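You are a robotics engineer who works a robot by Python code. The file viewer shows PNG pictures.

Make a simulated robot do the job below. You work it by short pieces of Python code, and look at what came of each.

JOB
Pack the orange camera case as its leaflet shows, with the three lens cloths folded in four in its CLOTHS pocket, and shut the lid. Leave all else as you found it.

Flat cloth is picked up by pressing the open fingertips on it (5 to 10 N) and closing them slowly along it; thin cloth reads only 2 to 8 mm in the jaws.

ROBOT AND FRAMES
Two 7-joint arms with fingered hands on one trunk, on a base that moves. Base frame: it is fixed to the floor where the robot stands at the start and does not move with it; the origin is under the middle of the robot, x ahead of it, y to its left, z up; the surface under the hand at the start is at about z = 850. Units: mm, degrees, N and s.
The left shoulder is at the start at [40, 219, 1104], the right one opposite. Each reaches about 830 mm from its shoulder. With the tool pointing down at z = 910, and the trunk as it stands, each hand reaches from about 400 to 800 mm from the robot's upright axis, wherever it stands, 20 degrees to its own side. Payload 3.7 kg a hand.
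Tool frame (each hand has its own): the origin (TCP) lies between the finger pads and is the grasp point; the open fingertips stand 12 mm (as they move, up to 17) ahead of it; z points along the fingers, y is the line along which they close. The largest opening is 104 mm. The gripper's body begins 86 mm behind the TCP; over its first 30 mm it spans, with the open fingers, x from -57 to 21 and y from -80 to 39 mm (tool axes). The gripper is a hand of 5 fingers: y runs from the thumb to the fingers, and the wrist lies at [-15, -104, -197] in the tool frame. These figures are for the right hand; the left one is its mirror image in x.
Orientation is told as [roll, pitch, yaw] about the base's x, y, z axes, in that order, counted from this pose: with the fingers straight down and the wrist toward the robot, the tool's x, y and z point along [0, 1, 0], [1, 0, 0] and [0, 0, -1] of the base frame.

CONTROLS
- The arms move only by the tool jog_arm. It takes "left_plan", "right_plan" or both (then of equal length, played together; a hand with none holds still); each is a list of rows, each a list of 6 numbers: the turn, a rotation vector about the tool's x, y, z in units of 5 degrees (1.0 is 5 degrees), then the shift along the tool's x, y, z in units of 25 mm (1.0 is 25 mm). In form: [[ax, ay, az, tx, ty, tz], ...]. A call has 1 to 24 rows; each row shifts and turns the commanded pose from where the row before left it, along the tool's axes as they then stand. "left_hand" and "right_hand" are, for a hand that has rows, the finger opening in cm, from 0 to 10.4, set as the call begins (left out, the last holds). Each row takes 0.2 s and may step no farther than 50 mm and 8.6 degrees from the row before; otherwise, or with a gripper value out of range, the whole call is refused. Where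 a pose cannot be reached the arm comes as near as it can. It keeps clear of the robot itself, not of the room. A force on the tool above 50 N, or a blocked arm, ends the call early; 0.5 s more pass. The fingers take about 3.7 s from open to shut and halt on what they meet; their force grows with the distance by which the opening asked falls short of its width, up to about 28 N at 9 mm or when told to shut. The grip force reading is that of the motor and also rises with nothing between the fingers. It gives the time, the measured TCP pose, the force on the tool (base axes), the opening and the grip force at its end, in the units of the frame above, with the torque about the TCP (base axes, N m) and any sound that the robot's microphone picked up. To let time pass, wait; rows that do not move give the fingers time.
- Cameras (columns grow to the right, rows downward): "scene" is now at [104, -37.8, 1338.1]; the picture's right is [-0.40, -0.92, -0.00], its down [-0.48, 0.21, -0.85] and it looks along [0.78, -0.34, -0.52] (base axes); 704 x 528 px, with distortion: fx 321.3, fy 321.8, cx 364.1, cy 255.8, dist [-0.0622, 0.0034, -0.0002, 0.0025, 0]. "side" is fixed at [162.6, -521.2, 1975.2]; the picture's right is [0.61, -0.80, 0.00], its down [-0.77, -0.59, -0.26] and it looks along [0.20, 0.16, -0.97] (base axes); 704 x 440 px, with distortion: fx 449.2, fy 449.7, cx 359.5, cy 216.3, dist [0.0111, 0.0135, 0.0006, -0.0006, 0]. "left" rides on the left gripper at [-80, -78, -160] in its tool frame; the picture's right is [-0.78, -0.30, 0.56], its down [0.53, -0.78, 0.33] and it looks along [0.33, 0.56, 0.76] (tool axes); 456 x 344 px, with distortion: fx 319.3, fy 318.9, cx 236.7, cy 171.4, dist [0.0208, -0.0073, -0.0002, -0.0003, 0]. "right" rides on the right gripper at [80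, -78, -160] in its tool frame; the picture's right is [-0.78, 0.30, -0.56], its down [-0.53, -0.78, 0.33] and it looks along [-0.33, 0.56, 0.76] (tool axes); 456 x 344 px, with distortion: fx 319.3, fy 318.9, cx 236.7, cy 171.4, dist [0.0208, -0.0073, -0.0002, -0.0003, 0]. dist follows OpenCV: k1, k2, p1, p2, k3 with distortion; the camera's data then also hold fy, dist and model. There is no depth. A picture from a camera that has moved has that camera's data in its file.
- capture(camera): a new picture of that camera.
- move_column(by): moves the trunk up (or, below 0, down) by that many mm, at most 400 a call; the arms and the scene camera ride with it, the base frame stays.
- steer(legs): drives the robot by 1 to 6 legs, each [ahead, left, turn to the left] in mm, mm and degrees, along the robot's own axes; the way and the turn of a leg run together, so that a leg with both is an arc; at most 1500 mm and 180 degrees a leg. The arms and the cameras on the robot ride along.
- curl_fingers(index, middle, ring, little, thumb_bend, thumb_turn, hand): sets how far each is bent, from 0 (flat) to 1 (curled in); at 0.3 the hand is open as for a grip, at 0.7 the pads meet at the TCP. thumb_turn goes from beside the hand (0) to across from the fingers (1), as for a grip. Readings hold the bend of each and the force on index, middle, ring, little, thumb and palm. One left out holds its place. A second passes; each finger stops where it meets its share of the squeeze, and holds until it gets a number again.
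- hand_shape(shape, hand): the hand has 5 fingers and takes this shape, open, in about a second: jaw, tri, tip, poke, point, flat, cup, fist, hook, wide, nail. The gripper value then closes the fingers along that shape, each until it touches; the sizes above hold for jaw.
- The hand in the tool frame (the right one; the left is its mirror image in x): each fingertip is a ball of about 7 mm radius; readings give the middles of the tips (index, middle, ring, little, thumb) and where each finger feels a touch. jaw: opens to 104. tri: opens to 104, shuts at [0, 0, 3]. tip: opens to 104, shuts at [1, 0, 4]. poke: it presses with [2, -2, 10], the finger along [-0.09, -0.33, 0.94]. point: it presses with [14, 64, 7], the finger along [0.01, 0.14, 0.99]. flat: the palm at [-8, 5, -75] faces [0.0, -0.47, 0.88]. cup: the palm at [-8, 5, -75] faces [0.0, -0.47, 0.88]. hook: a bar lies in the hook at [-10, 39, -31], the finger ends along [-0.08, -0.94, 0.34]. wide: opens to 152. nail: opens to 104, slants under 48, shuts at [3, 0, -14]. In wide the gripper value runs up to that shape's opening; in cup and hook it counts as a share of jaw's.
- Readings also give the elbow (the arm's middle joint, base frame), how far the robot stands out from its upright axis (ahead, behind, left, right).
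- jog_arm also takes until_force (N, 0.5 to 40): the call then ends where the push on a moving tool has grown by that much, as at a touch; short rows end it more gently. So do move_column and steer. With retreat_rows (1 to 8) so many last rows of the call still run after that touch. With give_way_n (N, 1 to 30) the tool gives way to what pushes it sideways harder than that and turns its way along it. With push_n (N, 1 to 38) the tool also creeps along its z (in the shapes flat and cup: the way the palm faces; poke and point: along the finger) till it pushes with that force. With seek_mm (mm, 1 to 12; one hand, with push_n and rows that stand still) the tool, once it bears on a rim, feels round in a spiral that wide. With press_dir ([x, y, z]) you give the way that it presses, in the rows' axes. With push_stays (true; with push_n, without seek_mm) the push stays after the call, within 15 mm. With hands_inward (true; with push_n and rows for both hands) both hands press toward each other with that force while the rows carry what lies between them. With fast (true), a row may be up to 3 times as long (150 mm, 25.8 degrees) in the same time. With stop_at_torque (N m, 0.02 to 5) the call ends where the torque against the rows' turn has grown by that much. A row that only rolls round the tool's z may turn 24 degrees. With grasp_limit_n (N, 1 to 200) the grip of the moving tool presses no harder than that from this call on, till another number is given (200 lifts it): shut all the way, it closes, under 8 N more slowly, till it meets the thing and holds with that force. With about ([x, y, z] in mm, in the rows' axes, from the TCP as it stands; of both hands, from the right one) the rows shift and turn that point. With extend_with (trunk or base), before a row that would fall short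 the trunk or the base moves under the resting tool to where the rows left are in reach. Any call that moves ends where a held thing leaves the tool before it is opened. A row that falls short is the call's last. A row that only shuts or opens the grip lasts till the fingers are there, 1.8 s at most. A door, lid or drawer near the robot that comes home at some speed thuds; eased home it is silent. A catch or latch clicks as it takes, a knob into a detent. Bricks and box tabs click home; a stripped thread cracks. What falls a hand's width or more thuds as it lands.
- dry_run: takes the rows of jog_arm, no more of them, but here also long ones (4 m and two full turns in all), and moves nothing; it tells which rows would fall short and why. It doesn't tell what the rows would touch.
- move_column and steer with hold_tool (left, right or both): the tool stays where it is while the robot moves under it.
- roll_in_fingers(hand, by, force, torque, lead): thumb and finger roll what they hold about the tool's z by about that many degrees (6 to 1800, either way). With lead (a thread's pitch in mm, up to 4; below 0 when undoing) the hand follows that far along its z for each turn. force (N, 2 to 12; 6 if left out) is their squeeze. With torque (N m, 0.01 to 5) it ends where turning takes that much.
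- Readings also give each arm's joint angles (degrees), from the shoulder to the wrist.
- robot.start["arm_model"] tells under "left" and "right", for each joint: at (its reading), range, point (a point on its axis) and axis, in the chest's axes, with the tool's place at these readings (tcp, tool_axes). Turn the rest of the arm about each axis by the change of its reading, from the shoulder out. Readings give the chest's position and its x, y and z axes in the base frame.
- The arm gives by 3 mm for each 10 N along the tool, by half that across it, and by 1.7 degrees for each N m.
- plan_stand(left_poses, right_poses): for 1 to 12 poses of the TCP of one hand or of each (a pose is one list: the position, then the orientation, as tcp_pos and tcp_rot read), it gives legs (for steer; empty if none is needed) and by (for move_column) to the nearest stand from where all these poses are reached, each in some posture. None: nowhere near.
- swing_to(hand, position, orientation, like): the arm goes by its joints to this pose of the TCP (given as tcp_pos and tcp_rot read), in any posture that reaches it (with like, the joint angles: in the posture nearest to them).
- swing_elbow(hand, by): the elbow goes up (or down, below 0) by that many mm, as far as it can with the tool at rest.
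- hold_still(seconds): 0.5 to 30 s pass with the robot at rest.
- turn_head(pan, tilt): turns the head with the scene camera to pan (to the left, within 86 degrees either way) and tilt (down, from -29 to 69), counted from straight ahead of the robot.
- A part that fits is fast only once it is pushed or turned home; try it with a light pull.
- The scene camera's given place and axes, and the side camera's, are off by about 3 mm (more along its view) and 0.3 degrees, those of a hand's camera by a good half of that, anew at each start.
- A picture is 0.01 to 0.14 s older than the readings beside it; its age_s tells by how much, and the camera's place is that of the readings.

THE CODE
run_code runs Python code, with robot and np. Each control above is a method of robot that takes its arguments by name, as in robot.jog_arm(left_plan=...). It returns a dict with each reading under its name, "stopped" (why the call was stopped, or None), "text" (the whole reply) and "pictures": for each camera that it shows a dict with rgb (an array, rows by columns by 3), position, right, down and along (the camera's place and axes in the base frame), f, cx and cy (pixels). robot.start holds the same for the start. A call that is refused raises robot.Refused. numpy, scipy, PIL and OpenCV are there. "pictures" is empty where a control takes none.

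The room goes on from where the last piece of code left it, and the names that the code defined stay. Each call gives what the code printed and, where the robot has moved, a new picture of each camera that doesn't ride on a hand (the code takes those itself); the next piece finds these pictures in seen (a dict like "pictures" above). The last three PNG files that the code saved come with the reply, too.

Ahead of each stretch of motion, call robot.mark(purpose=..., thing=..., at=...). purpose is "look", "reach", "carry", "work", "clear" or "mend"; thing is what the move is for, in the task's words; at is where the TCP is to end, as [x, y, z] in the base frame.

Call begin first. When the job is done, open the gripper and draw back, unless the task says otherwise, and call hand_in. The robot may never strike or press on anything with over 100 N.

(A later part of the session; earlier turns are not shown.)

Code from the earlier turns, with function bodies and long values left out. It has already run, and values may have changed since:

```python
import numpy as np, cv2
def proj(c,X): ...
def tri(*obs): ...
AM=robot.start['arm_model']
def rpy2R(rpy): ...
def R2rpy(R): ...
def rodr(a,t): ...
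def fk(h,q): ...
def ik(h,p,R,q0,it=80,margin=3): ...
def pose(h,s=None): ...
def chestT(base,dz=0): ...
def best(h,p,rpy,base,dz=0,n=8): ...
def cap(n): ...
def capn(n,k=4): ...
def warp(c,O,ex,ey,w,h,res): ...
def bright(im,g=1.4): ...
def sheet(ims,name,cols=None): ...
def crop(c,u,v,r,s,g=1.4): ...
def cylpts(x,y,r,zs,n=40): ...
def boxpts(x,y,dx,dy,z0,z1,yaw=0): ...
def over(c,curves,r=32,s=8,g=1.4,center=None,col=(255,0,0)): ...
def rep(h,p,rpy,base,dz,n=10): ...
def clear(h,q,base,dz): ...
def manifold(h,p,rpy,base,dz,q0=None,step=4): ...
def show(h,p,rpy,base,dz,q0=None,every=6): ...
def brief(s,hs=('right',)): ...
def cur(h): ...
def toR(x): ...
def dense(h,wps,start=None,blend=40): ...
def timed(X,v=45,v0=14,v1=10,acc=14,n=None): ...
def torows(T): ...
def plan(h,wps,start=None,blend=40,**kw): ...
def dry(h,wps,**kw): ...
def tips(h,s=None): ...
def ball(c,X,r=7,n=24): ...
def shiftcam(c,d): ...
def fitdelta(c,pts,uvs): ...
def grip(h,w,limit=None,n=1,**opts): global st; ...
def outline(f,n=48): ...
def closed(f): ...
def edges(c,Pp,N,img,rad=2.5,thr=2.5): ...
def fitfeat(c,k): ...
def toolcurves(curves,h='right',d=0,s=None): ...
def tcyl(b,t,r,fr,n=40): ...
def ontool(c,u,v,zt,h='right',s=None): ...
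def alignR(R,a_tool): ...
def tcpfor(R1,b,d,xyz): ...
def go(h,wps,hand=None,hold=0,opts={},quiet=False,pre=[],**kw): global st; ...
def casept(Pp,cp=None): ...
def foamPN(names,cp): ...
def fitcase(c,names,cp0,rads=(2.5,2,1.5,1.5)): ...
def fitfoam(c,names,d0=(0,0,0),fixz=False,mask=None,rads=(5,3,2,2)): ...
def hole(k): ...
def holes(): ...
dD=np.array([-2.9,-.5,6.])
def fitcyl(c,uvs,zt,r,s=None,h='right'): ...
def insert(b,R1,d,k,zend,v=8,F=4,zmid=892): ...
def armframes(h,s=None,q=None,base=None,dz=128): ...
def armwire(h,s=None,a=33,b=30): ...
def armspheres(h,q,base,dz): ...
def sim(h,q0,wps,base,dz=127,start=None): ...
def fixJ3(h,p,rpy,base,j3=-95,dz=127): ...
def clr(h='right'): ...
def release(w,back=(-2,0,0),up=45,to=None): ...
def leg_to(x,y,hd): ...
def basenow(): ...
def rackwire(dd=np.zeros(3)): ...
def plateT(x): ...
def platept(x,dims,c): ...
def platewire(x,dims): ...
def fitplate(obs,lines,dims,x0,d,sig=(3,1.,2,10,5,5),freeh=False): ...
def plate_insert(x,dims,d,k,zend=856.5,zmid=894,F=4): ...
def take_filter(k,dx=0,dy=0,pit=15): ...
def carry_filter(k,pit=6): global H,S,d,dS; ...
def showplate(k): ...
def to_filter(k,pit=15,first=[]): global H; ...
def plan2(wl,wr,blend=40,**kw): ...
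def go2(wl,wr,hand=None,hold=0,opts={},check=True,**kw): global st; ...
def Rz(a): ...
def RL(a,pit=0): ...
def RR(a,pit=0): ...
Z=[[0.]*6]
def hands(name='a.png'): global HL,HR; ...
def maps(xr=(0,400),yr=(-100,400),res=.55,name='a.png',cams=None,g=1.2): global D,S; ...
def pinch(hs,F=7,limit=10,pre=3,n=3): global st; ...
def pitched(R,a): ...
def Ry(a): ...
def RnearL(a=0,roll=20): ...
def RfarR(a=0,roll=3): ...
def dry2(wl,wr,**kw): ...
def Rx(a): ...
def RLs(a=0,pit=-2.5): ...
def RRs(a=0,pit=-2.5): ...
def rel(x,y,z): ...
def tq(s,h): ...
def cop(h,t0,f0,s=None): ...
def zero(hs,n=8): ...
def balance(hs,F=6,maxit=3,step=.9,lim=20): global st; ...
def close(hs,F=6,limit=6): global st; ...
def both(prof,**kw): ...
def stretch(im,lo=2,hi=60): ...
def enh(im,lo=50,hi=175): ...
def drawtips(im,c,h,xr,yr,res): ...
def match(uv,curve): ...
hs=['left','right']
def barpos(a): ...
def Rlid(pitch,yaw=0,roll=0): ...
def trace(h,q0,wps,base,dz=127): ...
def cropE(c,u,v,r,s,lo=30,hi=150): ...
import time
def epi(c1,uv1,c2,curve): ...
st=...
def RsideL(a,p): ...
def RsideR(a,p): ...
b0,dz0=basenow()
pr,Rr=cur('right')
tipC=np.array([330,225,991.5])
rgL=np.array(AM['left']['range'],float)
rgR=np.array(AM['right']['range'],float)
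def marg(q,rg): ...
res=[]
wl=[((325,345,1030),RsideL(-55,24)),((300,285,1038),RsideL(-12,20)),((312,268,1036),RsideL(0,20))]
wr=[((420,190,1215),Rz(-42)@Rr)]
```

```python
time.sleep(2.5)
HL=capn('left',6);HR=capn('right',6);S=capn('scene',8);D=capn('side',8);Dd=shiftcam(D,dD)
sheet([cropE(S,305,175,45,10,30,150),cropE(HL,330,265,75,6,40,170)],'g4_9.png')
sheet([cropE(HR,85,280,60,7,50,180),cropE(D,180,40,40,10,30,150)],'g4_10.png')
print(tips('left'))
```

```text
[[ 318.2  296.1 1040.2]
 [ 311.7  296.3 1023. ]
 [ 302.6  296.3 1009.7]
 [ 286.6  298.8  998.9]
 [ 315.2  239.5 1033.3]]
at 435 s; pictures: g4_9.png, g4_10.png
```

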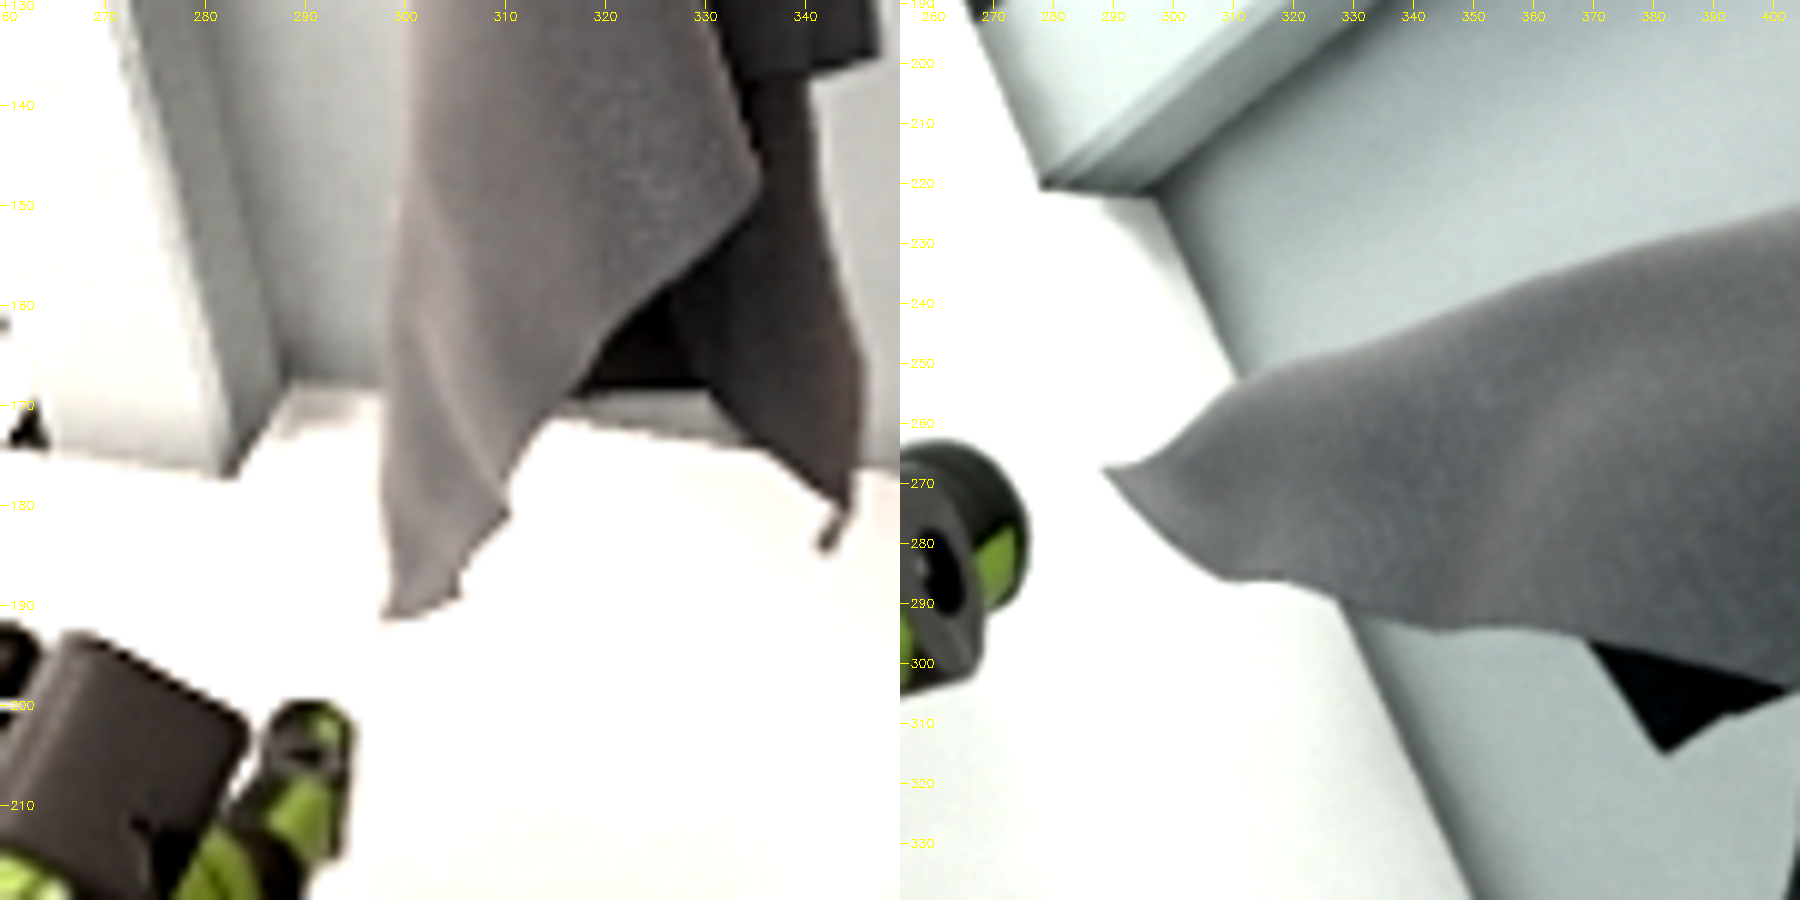

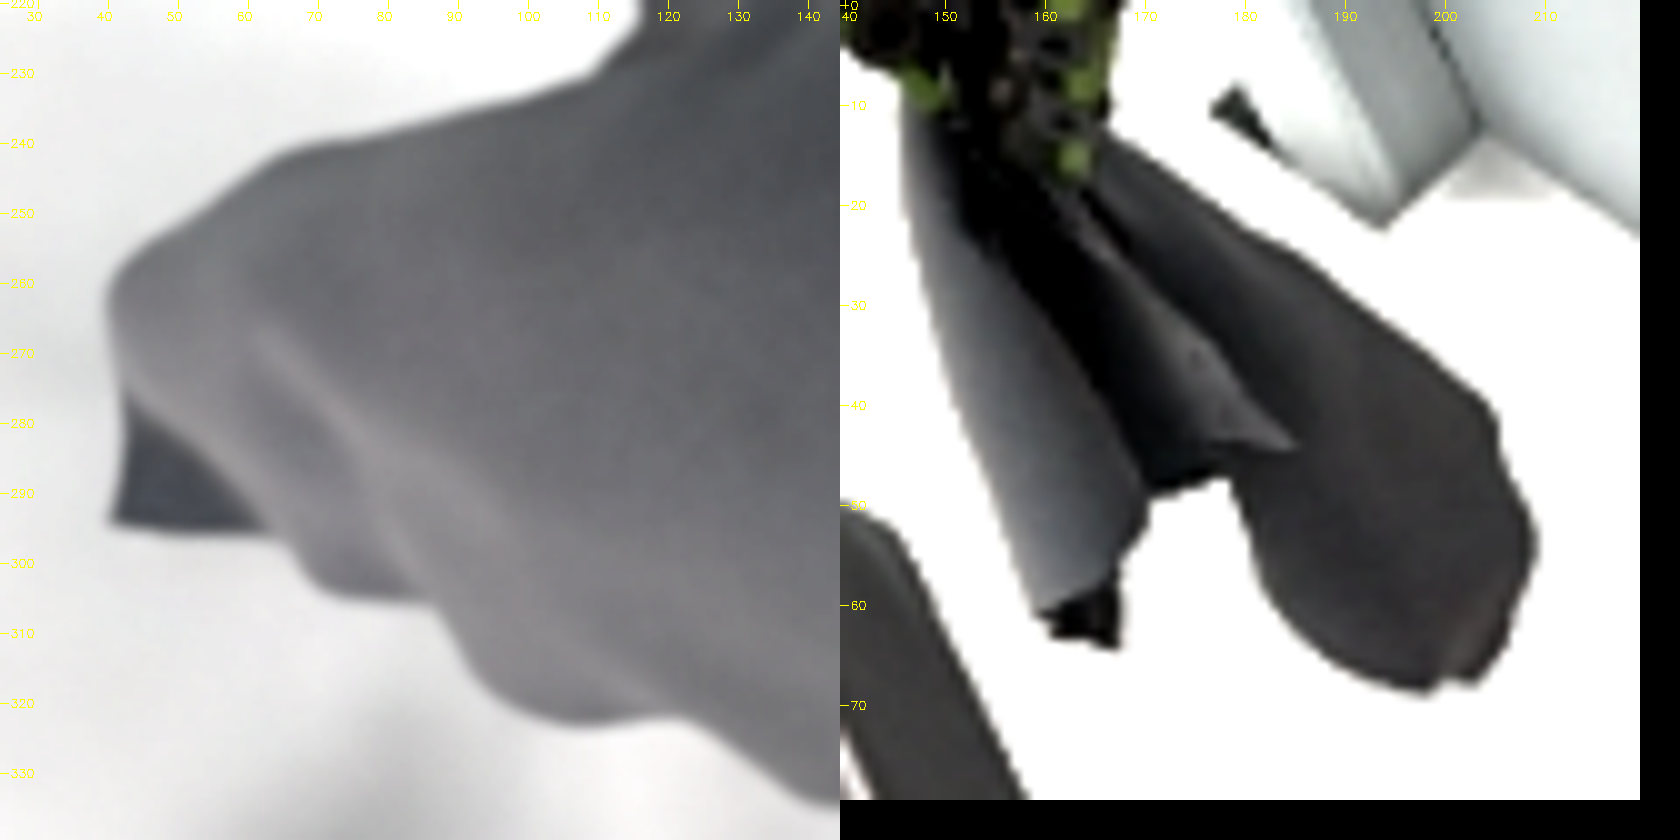

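```python
print('tip',tri((S,297.8,191.3),(HR,40.5,294.3),(HL,288,267.3)),tri((S,297.8,191.3),(HL,288,267.3)))
print('e1',tri((S,305.5,189),(HR,71,304),(HL,309,286.3)))
print('e2',tri((S,310.3,181),(HR,98,320),(HL,345,295)))
print('knee',tri((S,297.5,178),(HR,41,260),(HL,314,251)))
for xx,zz in ((395,1008),(395,1030),(370,1025)):
    print(xx,zz,*trace('left',st['left_joint angles'],[((xx,258,zz),RsideL(8,18))],b0,dz0)[-1])
```

```text
tip (array([385. , 260.8, 995. ]), [1.0, 0.8, 1.5]) (array([396.8, 266.6, 983.7]), [0.5, 0.5])
e1 (array([ 376.8,  237.2, 1014.2]), [1.1, 3.2, 2.3])
e2 (array([ 364.5,  218.4, 1047.6]), [1.2, 4.1, 3.4])
knee (array([ 414.6,  270.4, 1002.9]), [0.7, 1.6, 1.3])
395 1008 [ 18.  -2. -33. 102. -58. -79. 136.] [526. 230.] 0.0 [-29. 227. 934.] [ 219.  128. 1055.]
395 1030 [ 20.  -3. -33. 104. -57. -81. 132.] [531. 233.] 0.0 [-20. 226. 938.] [ 219.  128. 1077.]
370 1025 [ 16.  -2. -34. 109. -58. -82. 132.] [532. 249.] 0.0 [-42. 228. 930.] [ 194.  128. 1072.]
at 435 s; pictures: none, as the robot has not moved
```

```python
RQ=RsideL(18,15)
w=[((340,236,1014),RQ),((393,254,1011),RQ)]
dry('left',w)
go('left',w,hand=4.6,v=18,v1=5,blend=15)
print(tips('left'))
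HL=capn('left',4);HR=capn('right',4);S=capn('scene',4)
sheet([cropE(S,305,190,35,9,20,150),cropE(HL,260,235,70,5,30,170),cropE(HR,65,280,55,6,40,180)],'g4_11.png')
```

```text
6 rows: every row is in reach
left fingertips at the last pose, as now bent (base frame): [[389.0, 282.0, 1016.0], [385.0, 281.0, 1000.0], [377.0, 278.0, 984.0], [361.0, 276.0, 973.0], [404.0, 227.0, 1010.0]]
t 437.3 stopped: None base [-136.4, -5.0, 13.8] chest [-130.2, -1.6, 1230.1]
  left [393.3, 253.6, 1010.9] [-74.9, -0.2, 107.9] F [0.2, 0.0, 0.2] open 44.0 grip 0.0 
    q [24.9, -1.4, -41.4, 94.3, -61.8, -92.6, 147.3] el [0.1, 234.0, 950.0] ff [0.0, 0.1, 0.1, 0.1, 0.0, 0.0]
   ["left joints allow a turn about the tool's z of: [360.0, -20.0]"]
   err [ 0.3 -0.4 -0.1] 10 rows
[[ 388.7  283.8 1015.6]
 [ 385.8  282.5  999.5]
 [ 377.7  279.2  984.8]
 [ 362.3  278.1  972.8]
 [ 405.   225.7 1010.7]]
at 437 s; pictures: scene, side
```

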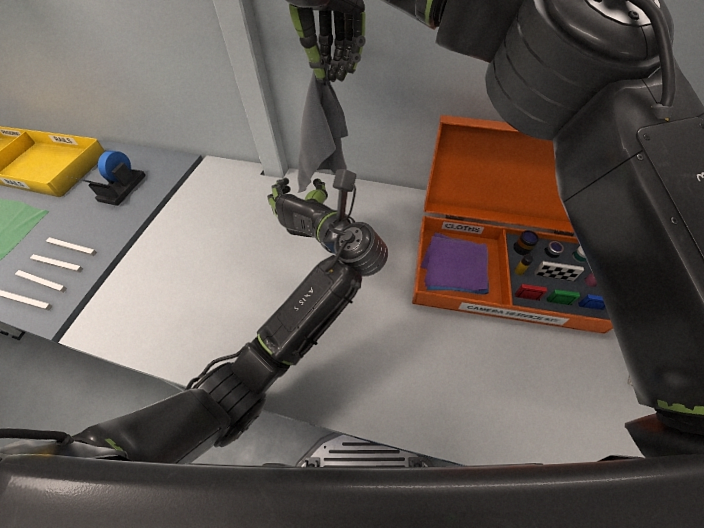

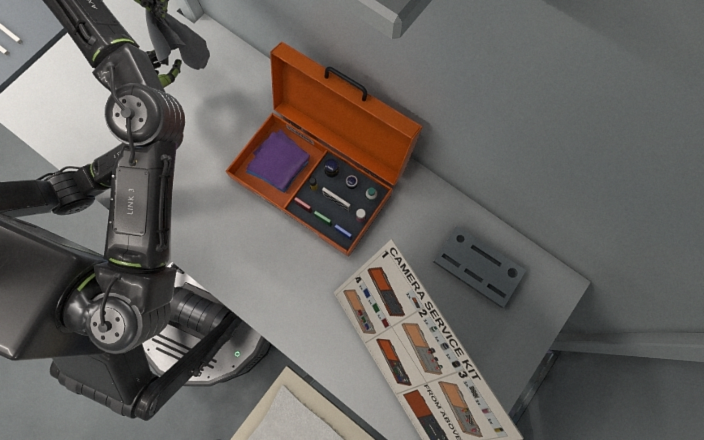

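View /workdir/runs/start0/g4_11.png

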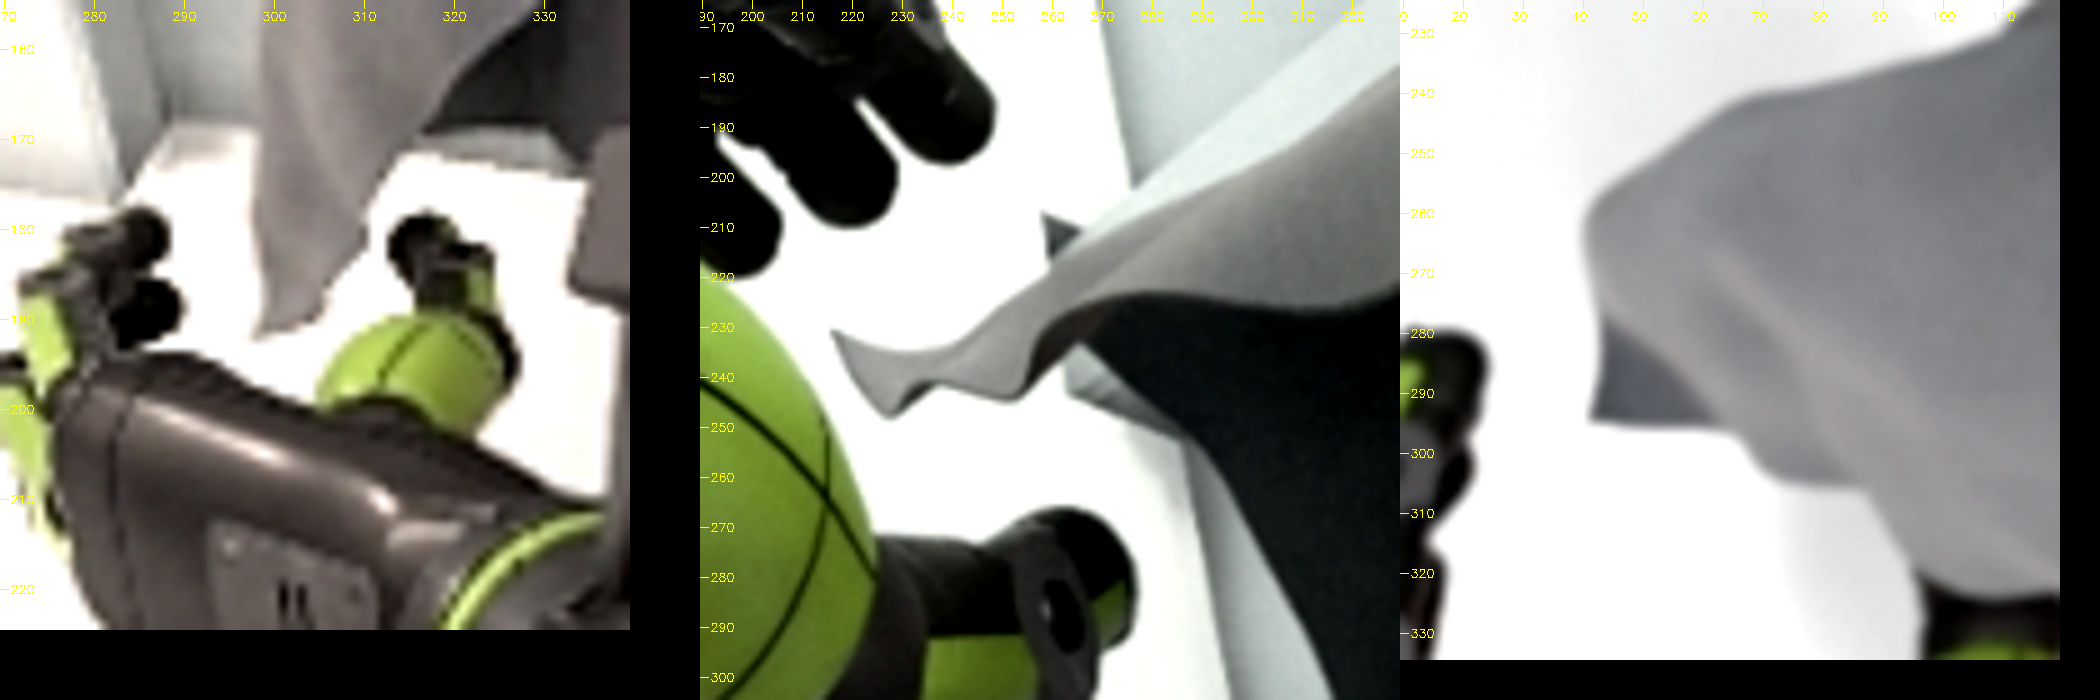

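```python
p,R=pose('left')
for nm,o in {'tip':[(S,297.8,192),(HR,41.5,294.3),(HL,216,231)],'tip2':[(S,297.8,192),(HL,216,231)],'e1':[(S,305.5,189.5),(HR,71,304),(HL,227.5,248)],'e2':[(S,310.3,181.5),(HR,98,320),(HL,253,244.5)]}.items():
    X,e=tri(*o);print(nm,X.round(1),e,'tool',(R.T@(X-p)).round(1))
print(proj(S,tips('left')[[0,4]]),proj(HR,tips('left')[[0,4]]))
```

```text
tip [384.5 259.5 995.4] [0.1, 1.0, 0.9] tool [16.7  8.3 -2.3]
tip2 [382.6 258.5 997.2] [0.1, 0.1] tool [15.6  7.9 -4.8]
e1 [ 377.4  235.5 1014.2] [2.4, 1.7, 0.8] tool [  2.2 -12.3 -20.9]
e2 [ 365.5  215.8 1047.3] [3.4, 1.7, 1.9] tool [-25.3 -27.3 -46.2]
[[285.2 180.8]
 [316.6 181.8]] [[ 13.1 286.7]
 [ 87.  275.6]]
at 437 s; pictures: none, as the robot has not moved
```

```python
p,R=pose('left');d=R.T@np.array([0,0,3.])/25
st=robot.jog_arm(left_plan=[[0,0,0,*d]]+Z*8,left_hand=0,grasp_limit_n=5)
if st['left_grasp_force']<3: st=robot.hold_still(seconds=.8)
brief(st,hs);print(st['left_fingertips'],st['right_fingertips'])
HL=capn('left',4);HR=capn('right',4);S=capn('scene',4)
sheet([cropE(S,305,190,35,9,20,150),cropE(HL,260,235,70,5,20,170),cropE(HR,65,280,55,6,40,180)],'g4_12.png')
```

```text
t 439.6 stopped: None base [-136.4, -5.0, 13.8] chest [-130.2, -1.6, 1230.1]
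  left [393.3, 254.0, 1013.5] [-74.9, -0.2, 107.9] F [0.2, -0.2, 0.0] open 0.0 grip 4.8 
    q [25.0, -1.5, -41.3, 94.7, -61.8, -92.8, 146.8] el [0.9, 234.0, 949.9] ff [0.1, 0.1, 0.0, 0.0, 0.0, 0.0]
  right [419.7, 189.6, 1215.0] [-0.5, 0.0, -17.3] F [0.2, -0.1, 0.1] open 0.0 grip 6.1 
    q [110.6, -10.4, -85.9, 47.9, 67.0, -102.3, 83.1] el [219.2, -62.1, 1341.1] ff [0.0, 0.0, 0.1, 0.1, 0.0, 0.0]
   ["left joints allow a turn about the tool's z of: [360.0, -20.0]"]
[[-5.8, 4.1, 4.5], [11.4, 1.1, 5.1], [28.1, 2.0, 0.0], [43.3, 2.5, -11.8], [0.0, -9.3, 4.4]] [[6.2, 6.1, 5.3], [-11.1, 0.0, 5.4], [-28.2, 0.7, 0.1], [-42.8, 2.9, -12.0], [0.8, -7.3, 4.0]]
at 440 s; pictures: scene, side
```

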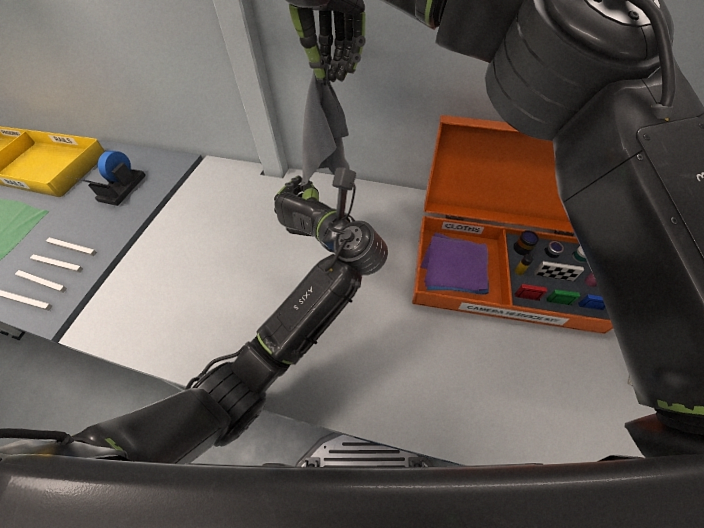

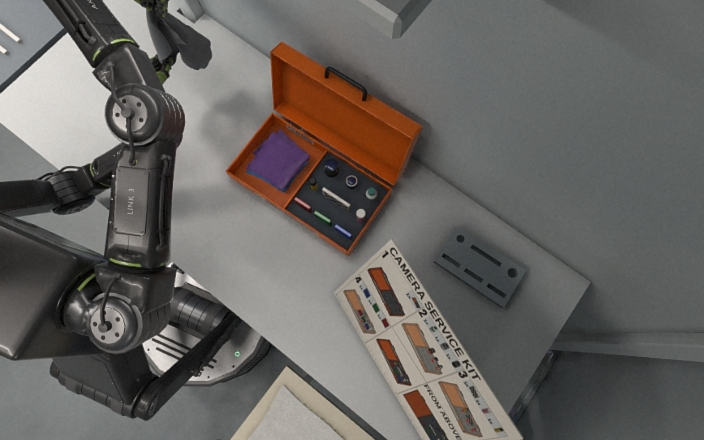

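View /workdir/runs/start0/g4_12.png

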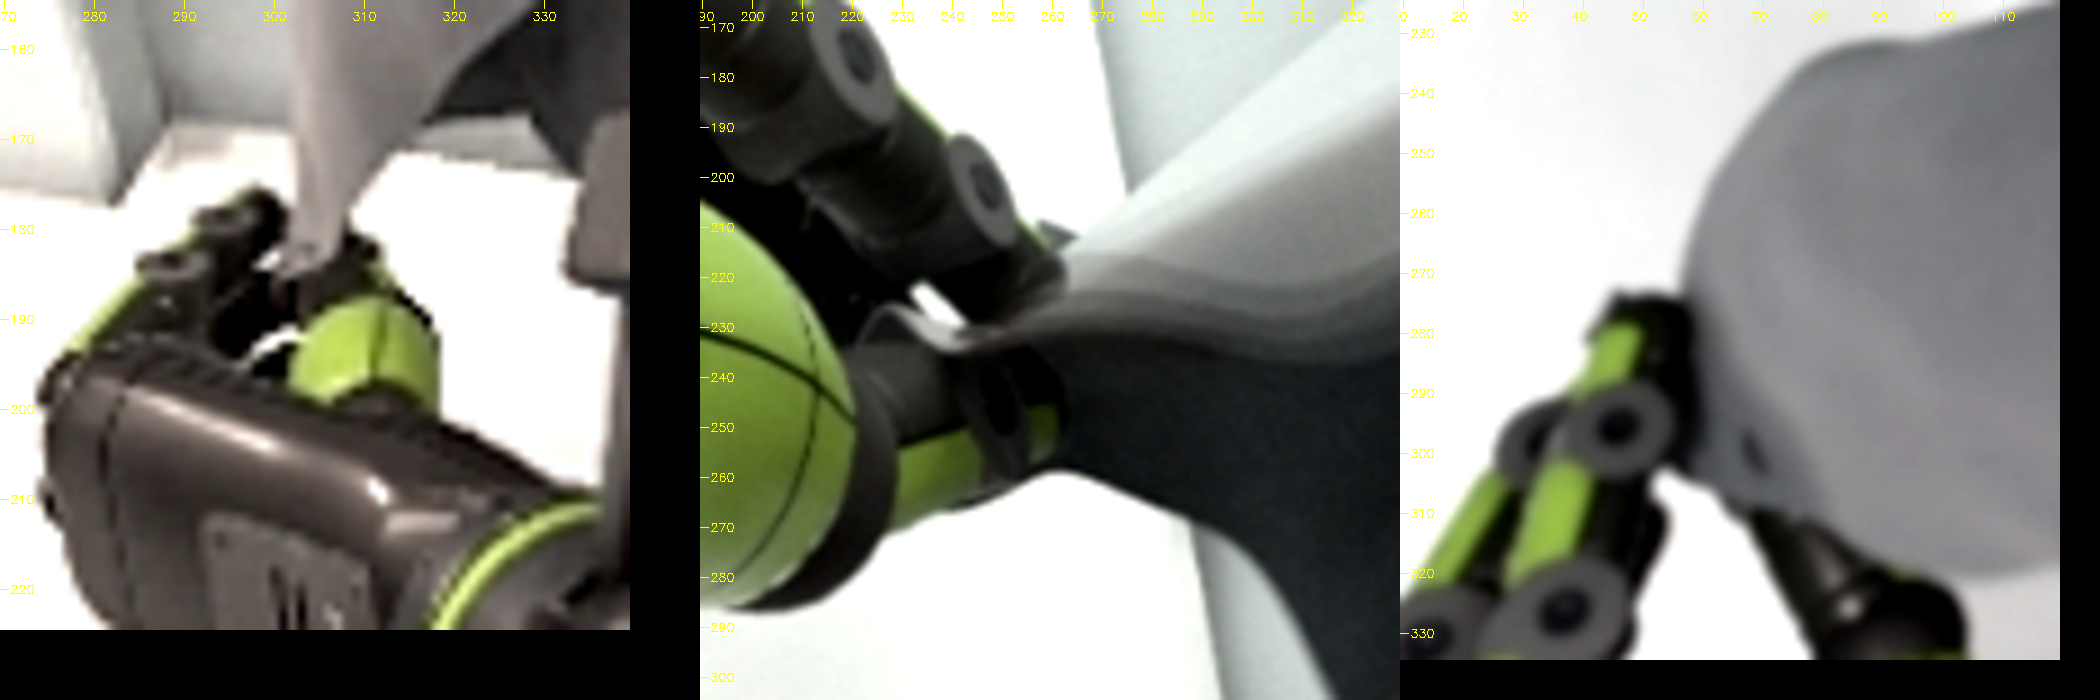

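```python
def sim2(wl,wr,**kw):
    b0,dz0=basenow();cp,cR=chestT(b0,dz0);T=plan2(wl,wr,**kw);q={h:np.array(st[h+'_joint angles'],float) for h in T};out=[]
    for i in range(len(T['left'])):
        sp={}
        for h in T:
            p,R=T[h][i];q[h],e=ik(h,cR.T@(p-cp),cR.T@R,q[h],it=30,margin=2);sp[h]=armspheres(h,q[h],b0,dz0)
        dm=(np.linalg.norm(sp['left'][0][:,None]-sp['right'][0][None],axis=2)-sp['left'][1][:,None]-sp['right'][1][None]).min()
        out.append((round(dm),round(np.linalg.norm(T['left'][i][0]-T['right'][i][0])),round(clear('right',q['right'],b0,dz0)[1])))
    print(out,q['left'].round(),q['right'].round())
wl=[((402,298,1045),RsideL(-22,35)),((405,335,1125),rpy2R((-30,0,20))),((405,340,1205),rpy2R((-10,0,-8)))]
wr=[((412,140,1165),rpy2R((5,0,10))),((405,150,1110),rpy2R((28,0,10))),((400,195,1075),rpy2R((48,0,7)))]
sim2(wl,wr,v=30,blend=35);dry2(wl,wr,v=30,blend=35)
```

```text
[(127, 213, 220), (117, 210, 216), (103, 206, 210), (91, 202, 204), (81, 199, 198), (75, 197, 192), (74, 196, 186), (77, 195, 179), (85, 196, 173), (95, 197, 168), (95, 196, 162), (92, 193, 155), (90, 188, 149), (91, 184, 144), (94, 181, 139), (99, 179, 135), (106, 178, 131), (115, 178, 127), (125, 179, 124), (135, 180, 123), (141, 179, 124), (143, 177, 126), (146, 176, 126), (151, 177, 125), (157, 180, 125), (165, 185, 126), (172, 191, 127), (177, 195, 128)] [ 81.  30. -35.  72.  66. -95.  10.] [ 74.  27. -76.  99.  42. -51. 104.]
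Traceback (most recent call last):
  File "code200", line 12, in <module>
    sim2(wl,wr,v=30,blend=35);dry2(wl,wr,v=30,blend=35)
                              ~~~~^^^^^^^^^^^^^^^^^^^^^
  File "code84", line 7, in dry2
    T=plan2(wl,wr,**kw);print(len(T['left'])-1,robot.dry_run(left_plan=torows(T['left']),right_plan=torows(T['right']))['text'])
                                               ~~~~~~~~~~~~~^^^^^^^^^^^^^^^^^^^^^^^^^^^^^^^^^^^^^^^^^^^^^^^^^^^^^^^^^^^
Refused: the rows must be a list of 1 to 24 entries
at 440 s; pictures: none, as the robot has not moved
```

```python
robot.mark(purpose='mend',thing='grey lens cloth (hang it from the corner)',at=[405,340,1205])
dry2(wl,wr,v=36,blend=35,v1=8)
r=go2(wl,wr,v=36,blend=35,v1=8)
print(st['left_fingertips'],st['right_fingertips'])
hands('g4_13.png')
```

```text
23 every row is in reach
left fingertips at the last pose, as now bent (base frame): [[406.0, 333.0, 1203.0], [405.0, 351.0, 1200.0], [408.0, 367.0, 1201.0], [412.0, 384.0, 1210.0], [395.0, 341.0, 1202.0]]
right fingertips at the last pose, as now bent (base frame): [[405.0, 205.0, 1076.0], [402.0, 193.0, 1063.0], [402.0, 178.0, 1054.0], [407.0, 159.0, 1051.0], [393.0, 199.0, 1073.0]]
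t 445.5 stopped: None base [-136.4, -5.0, 13.8] chest [-129.7, -1.1, 1230.9]
  left [404.7, 340.7, 1205.7] [-10.2, -0.1, -7.8] F [0.1, -0.1, 0.4] open 0.0 grip 4.8 
    q [83.3, 32.9, -40.6, 72.9, 70.3, -92.5, 11.7] el [79.0, 442.1, 1214.9] ff [0.0, 0.0, 0.0, 0.1, 0.0, 0.1]
  right [400.2, 195.7, 1075.0] [48.1, -0.1, 6.7] F [0.0, -1.0, 0.2] open 0.0 grip 6.0 
    q [75.5, 27.2, -77.6, 99.9, 41.3, -50.7, 106.0] el [263.0, -262.0, 1163.0] ff [0.1, 0.1, 0.0, 0.0, 0.1, 0.1]
   ["left joints allow a turn about the tool's z of: [60.0, -110.0]", "right joints allow a turn about the tool's z of: [140.0, -150.0]"]
   err [array([-0.3,  0.7,  0.7]), array([ 0.2,  0.7, -0. ])] 23 rows
[[-5.8, 4.1, 4.5], [12.3, 1.0, 5.0], [27.3, -0.1, 0.6], [43.3, 2.5, -11.8], [0.7, -7.9, 4.3]] [[6.2, 6.1, 5.3], [-11.0, 2.1, 4.6], [-28.2, 0.7, 0.1], [-42.8, 2.9, -12.0], [0.8, -7.3, 4.0]]
at 446 s; pictures: scene, side, g4_13.png
```

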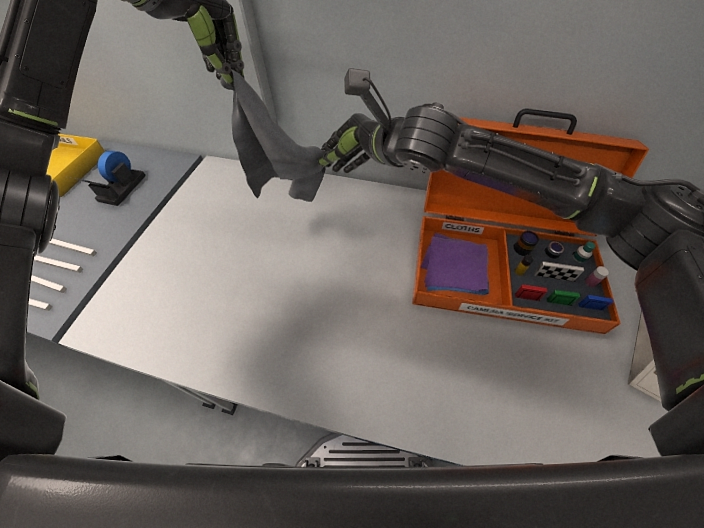

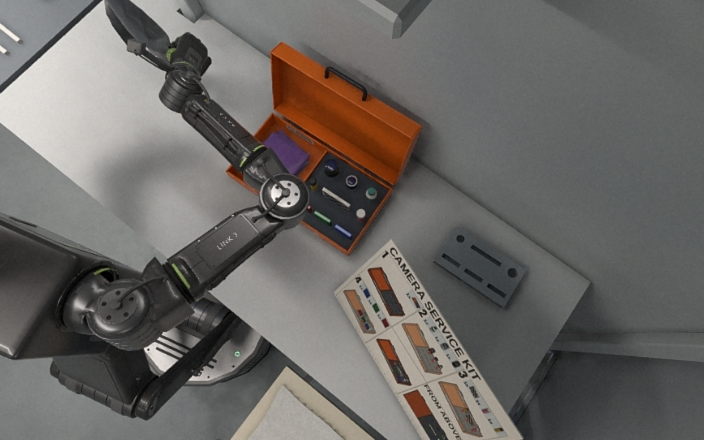

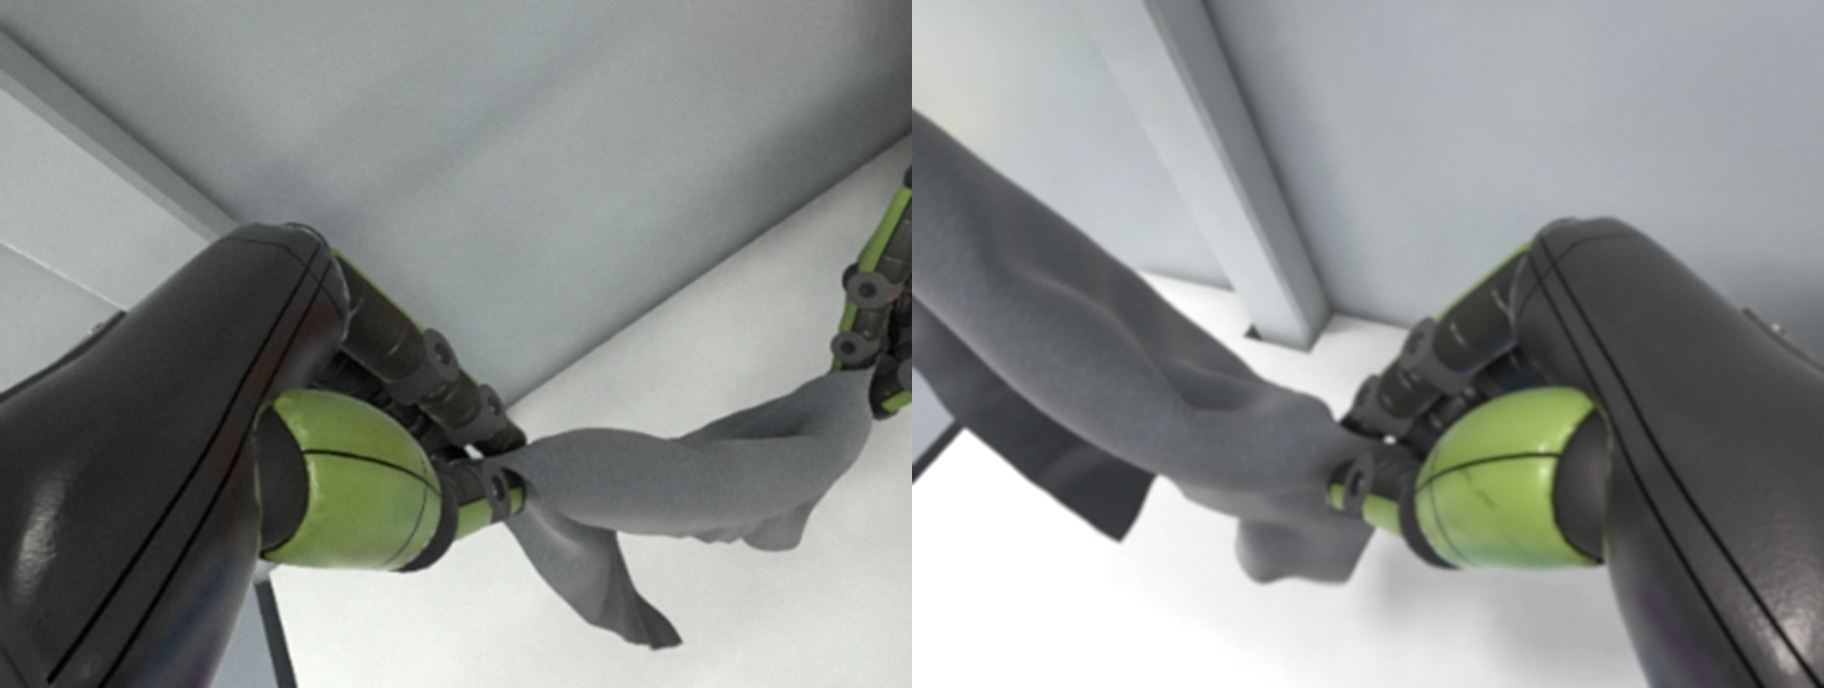

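```python
robot.mark(purpose='mend',thing='grey lens cloth (second corner)',at=[400,200,1030])
RGr=rpy2R((62,0,5))
go('right',[((400,197,1060),rpy2R((54,0,6))),((400,195,1030),RGr)],hand=4.0,v=12,v0=4,v1=6,hold=2)
print(st['left_fingertips'])
time.sleep(3)
HL=capn('left',4);HR=capn('right',4);S=capn('scene',6);D=capn('side',6);Dd=shiftcam(D,dD)
hands('g4_14.png')
sheet([cropE(S,255,150,90,5,20,150),cropE(D,140,45,60,7,20,150)],'g4_15.png')
```

```text
t 448.6 stopped: None base [-136.4, -5.0, 13.8] chest [-129.7, -1.3, 1231.0]
  right [400.4, 195.6, 1030.8] [62.0, -0.2, 5.2] F [-0.2, -0.2, 0.3] open 39.2 grip 0.0 
    q [59.0, 28.9, -71.6, 99.1, 24.6, -36.2, 114.5] el [233.0, -277.9, 1089.0] ff [0.0, 0.0, 0.0, 0.0, 0.0, 0.0]
   ["right joints allow a turn about the tool's z of: [160.0, -140.0]"]
   err [0.4 0.6 0.8] 10 rows
[[-5.8, 4.1, 4.5], [12.3, 1.0, 5.0], [27.3, -0.1, 0.6], [43.3, 2.5, -11.8], [0.7, -7.9, 4.3]]
at 453 s; pictures: scene, side, g4_14.png, g4_15.png
```

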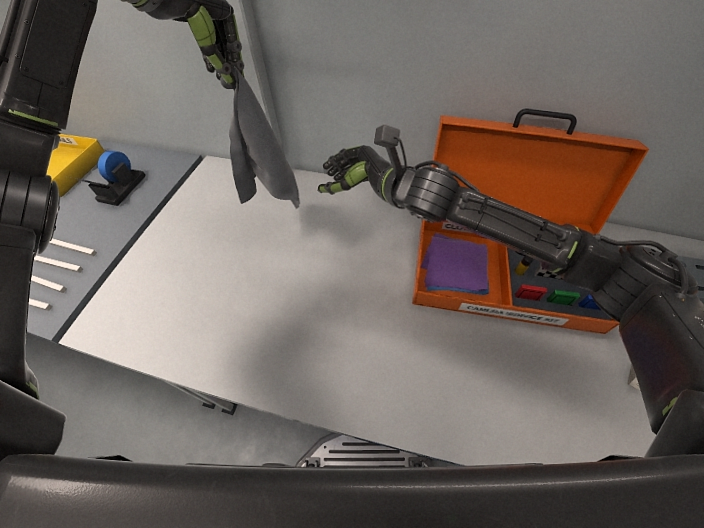

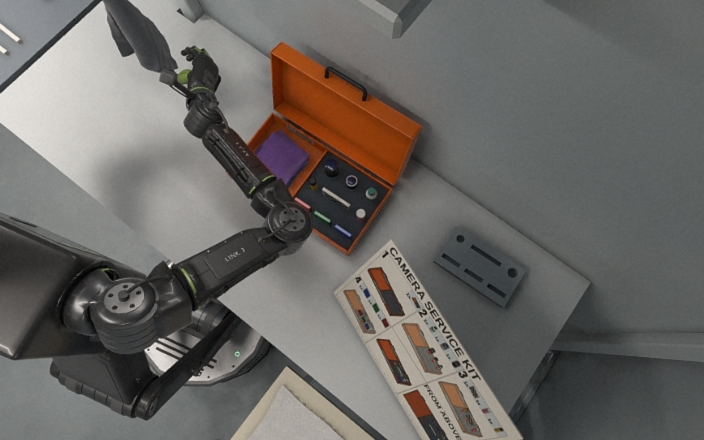

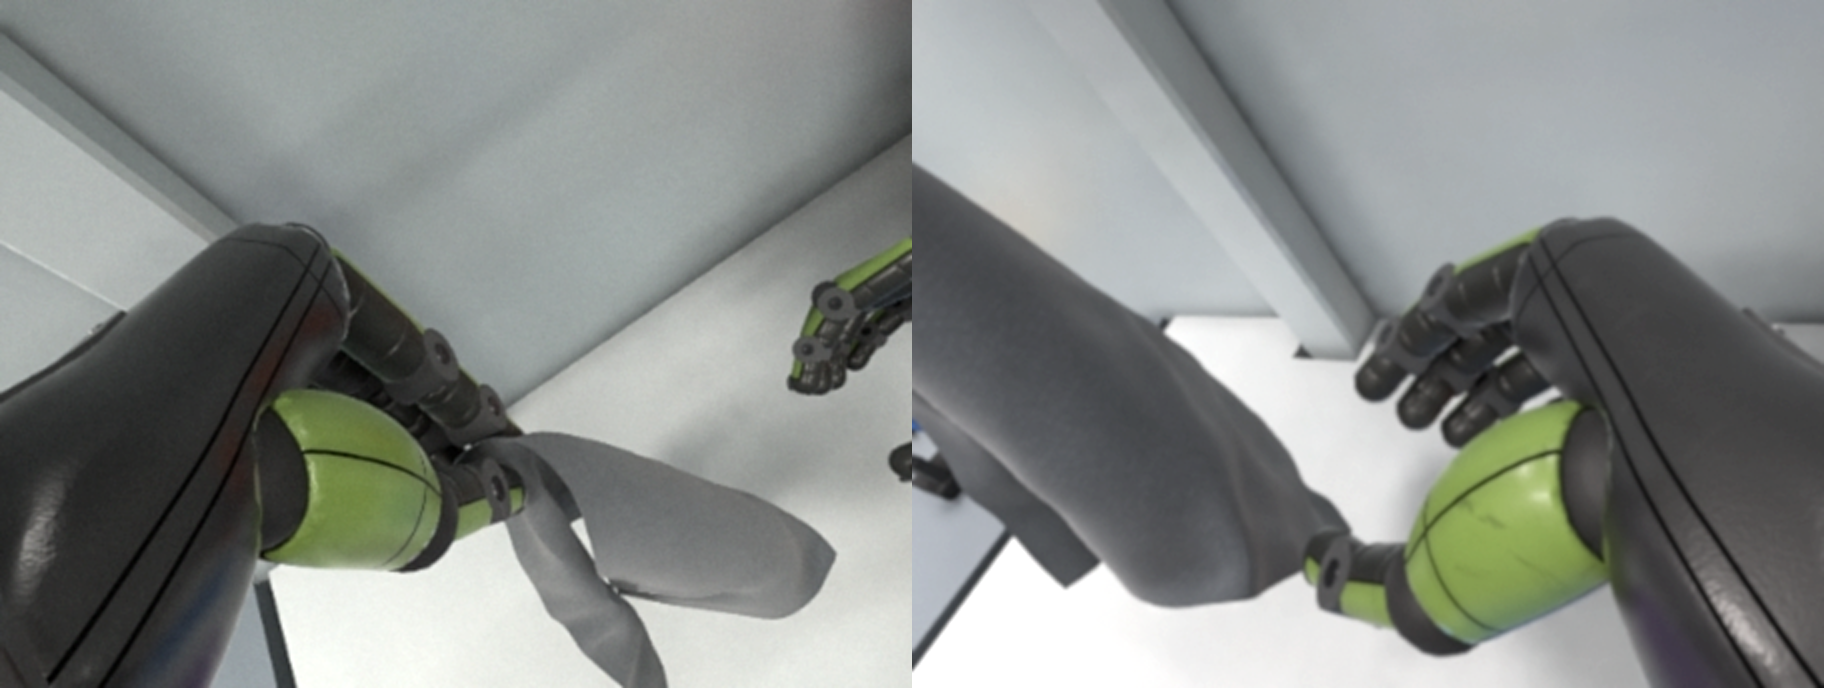

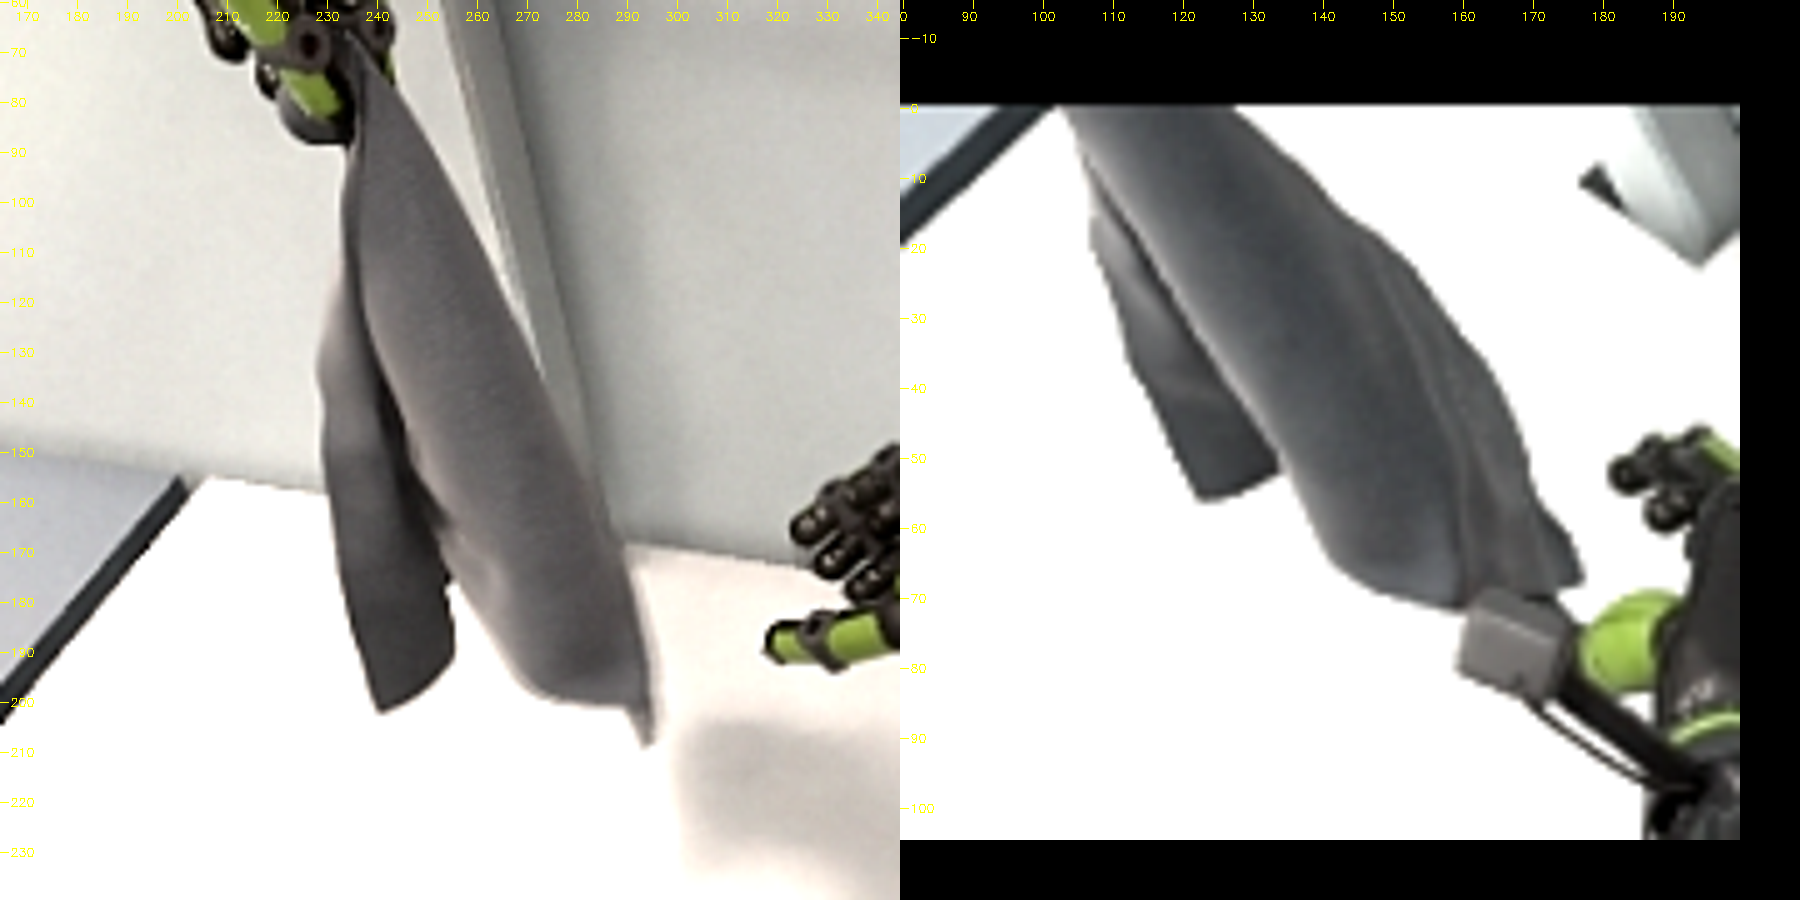

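```python
HL=capn('left',6);HR=capn('right',6);S=capn('scene',8);D=capn('side',8);Dd=shiftcam(D,dD)
sheet([cropE(S,260,150,75,6,35,125),cropE(D,140,40,50,9,35,125)],'g4_16.png')
sheet([cropE(HL,335,275,90,5,50,170),cropE(HR,110,215,110,4,55,150)],'g4_17.png')
```

```text
at 453 s; pictures: g4_16.png, g4_17.png
```

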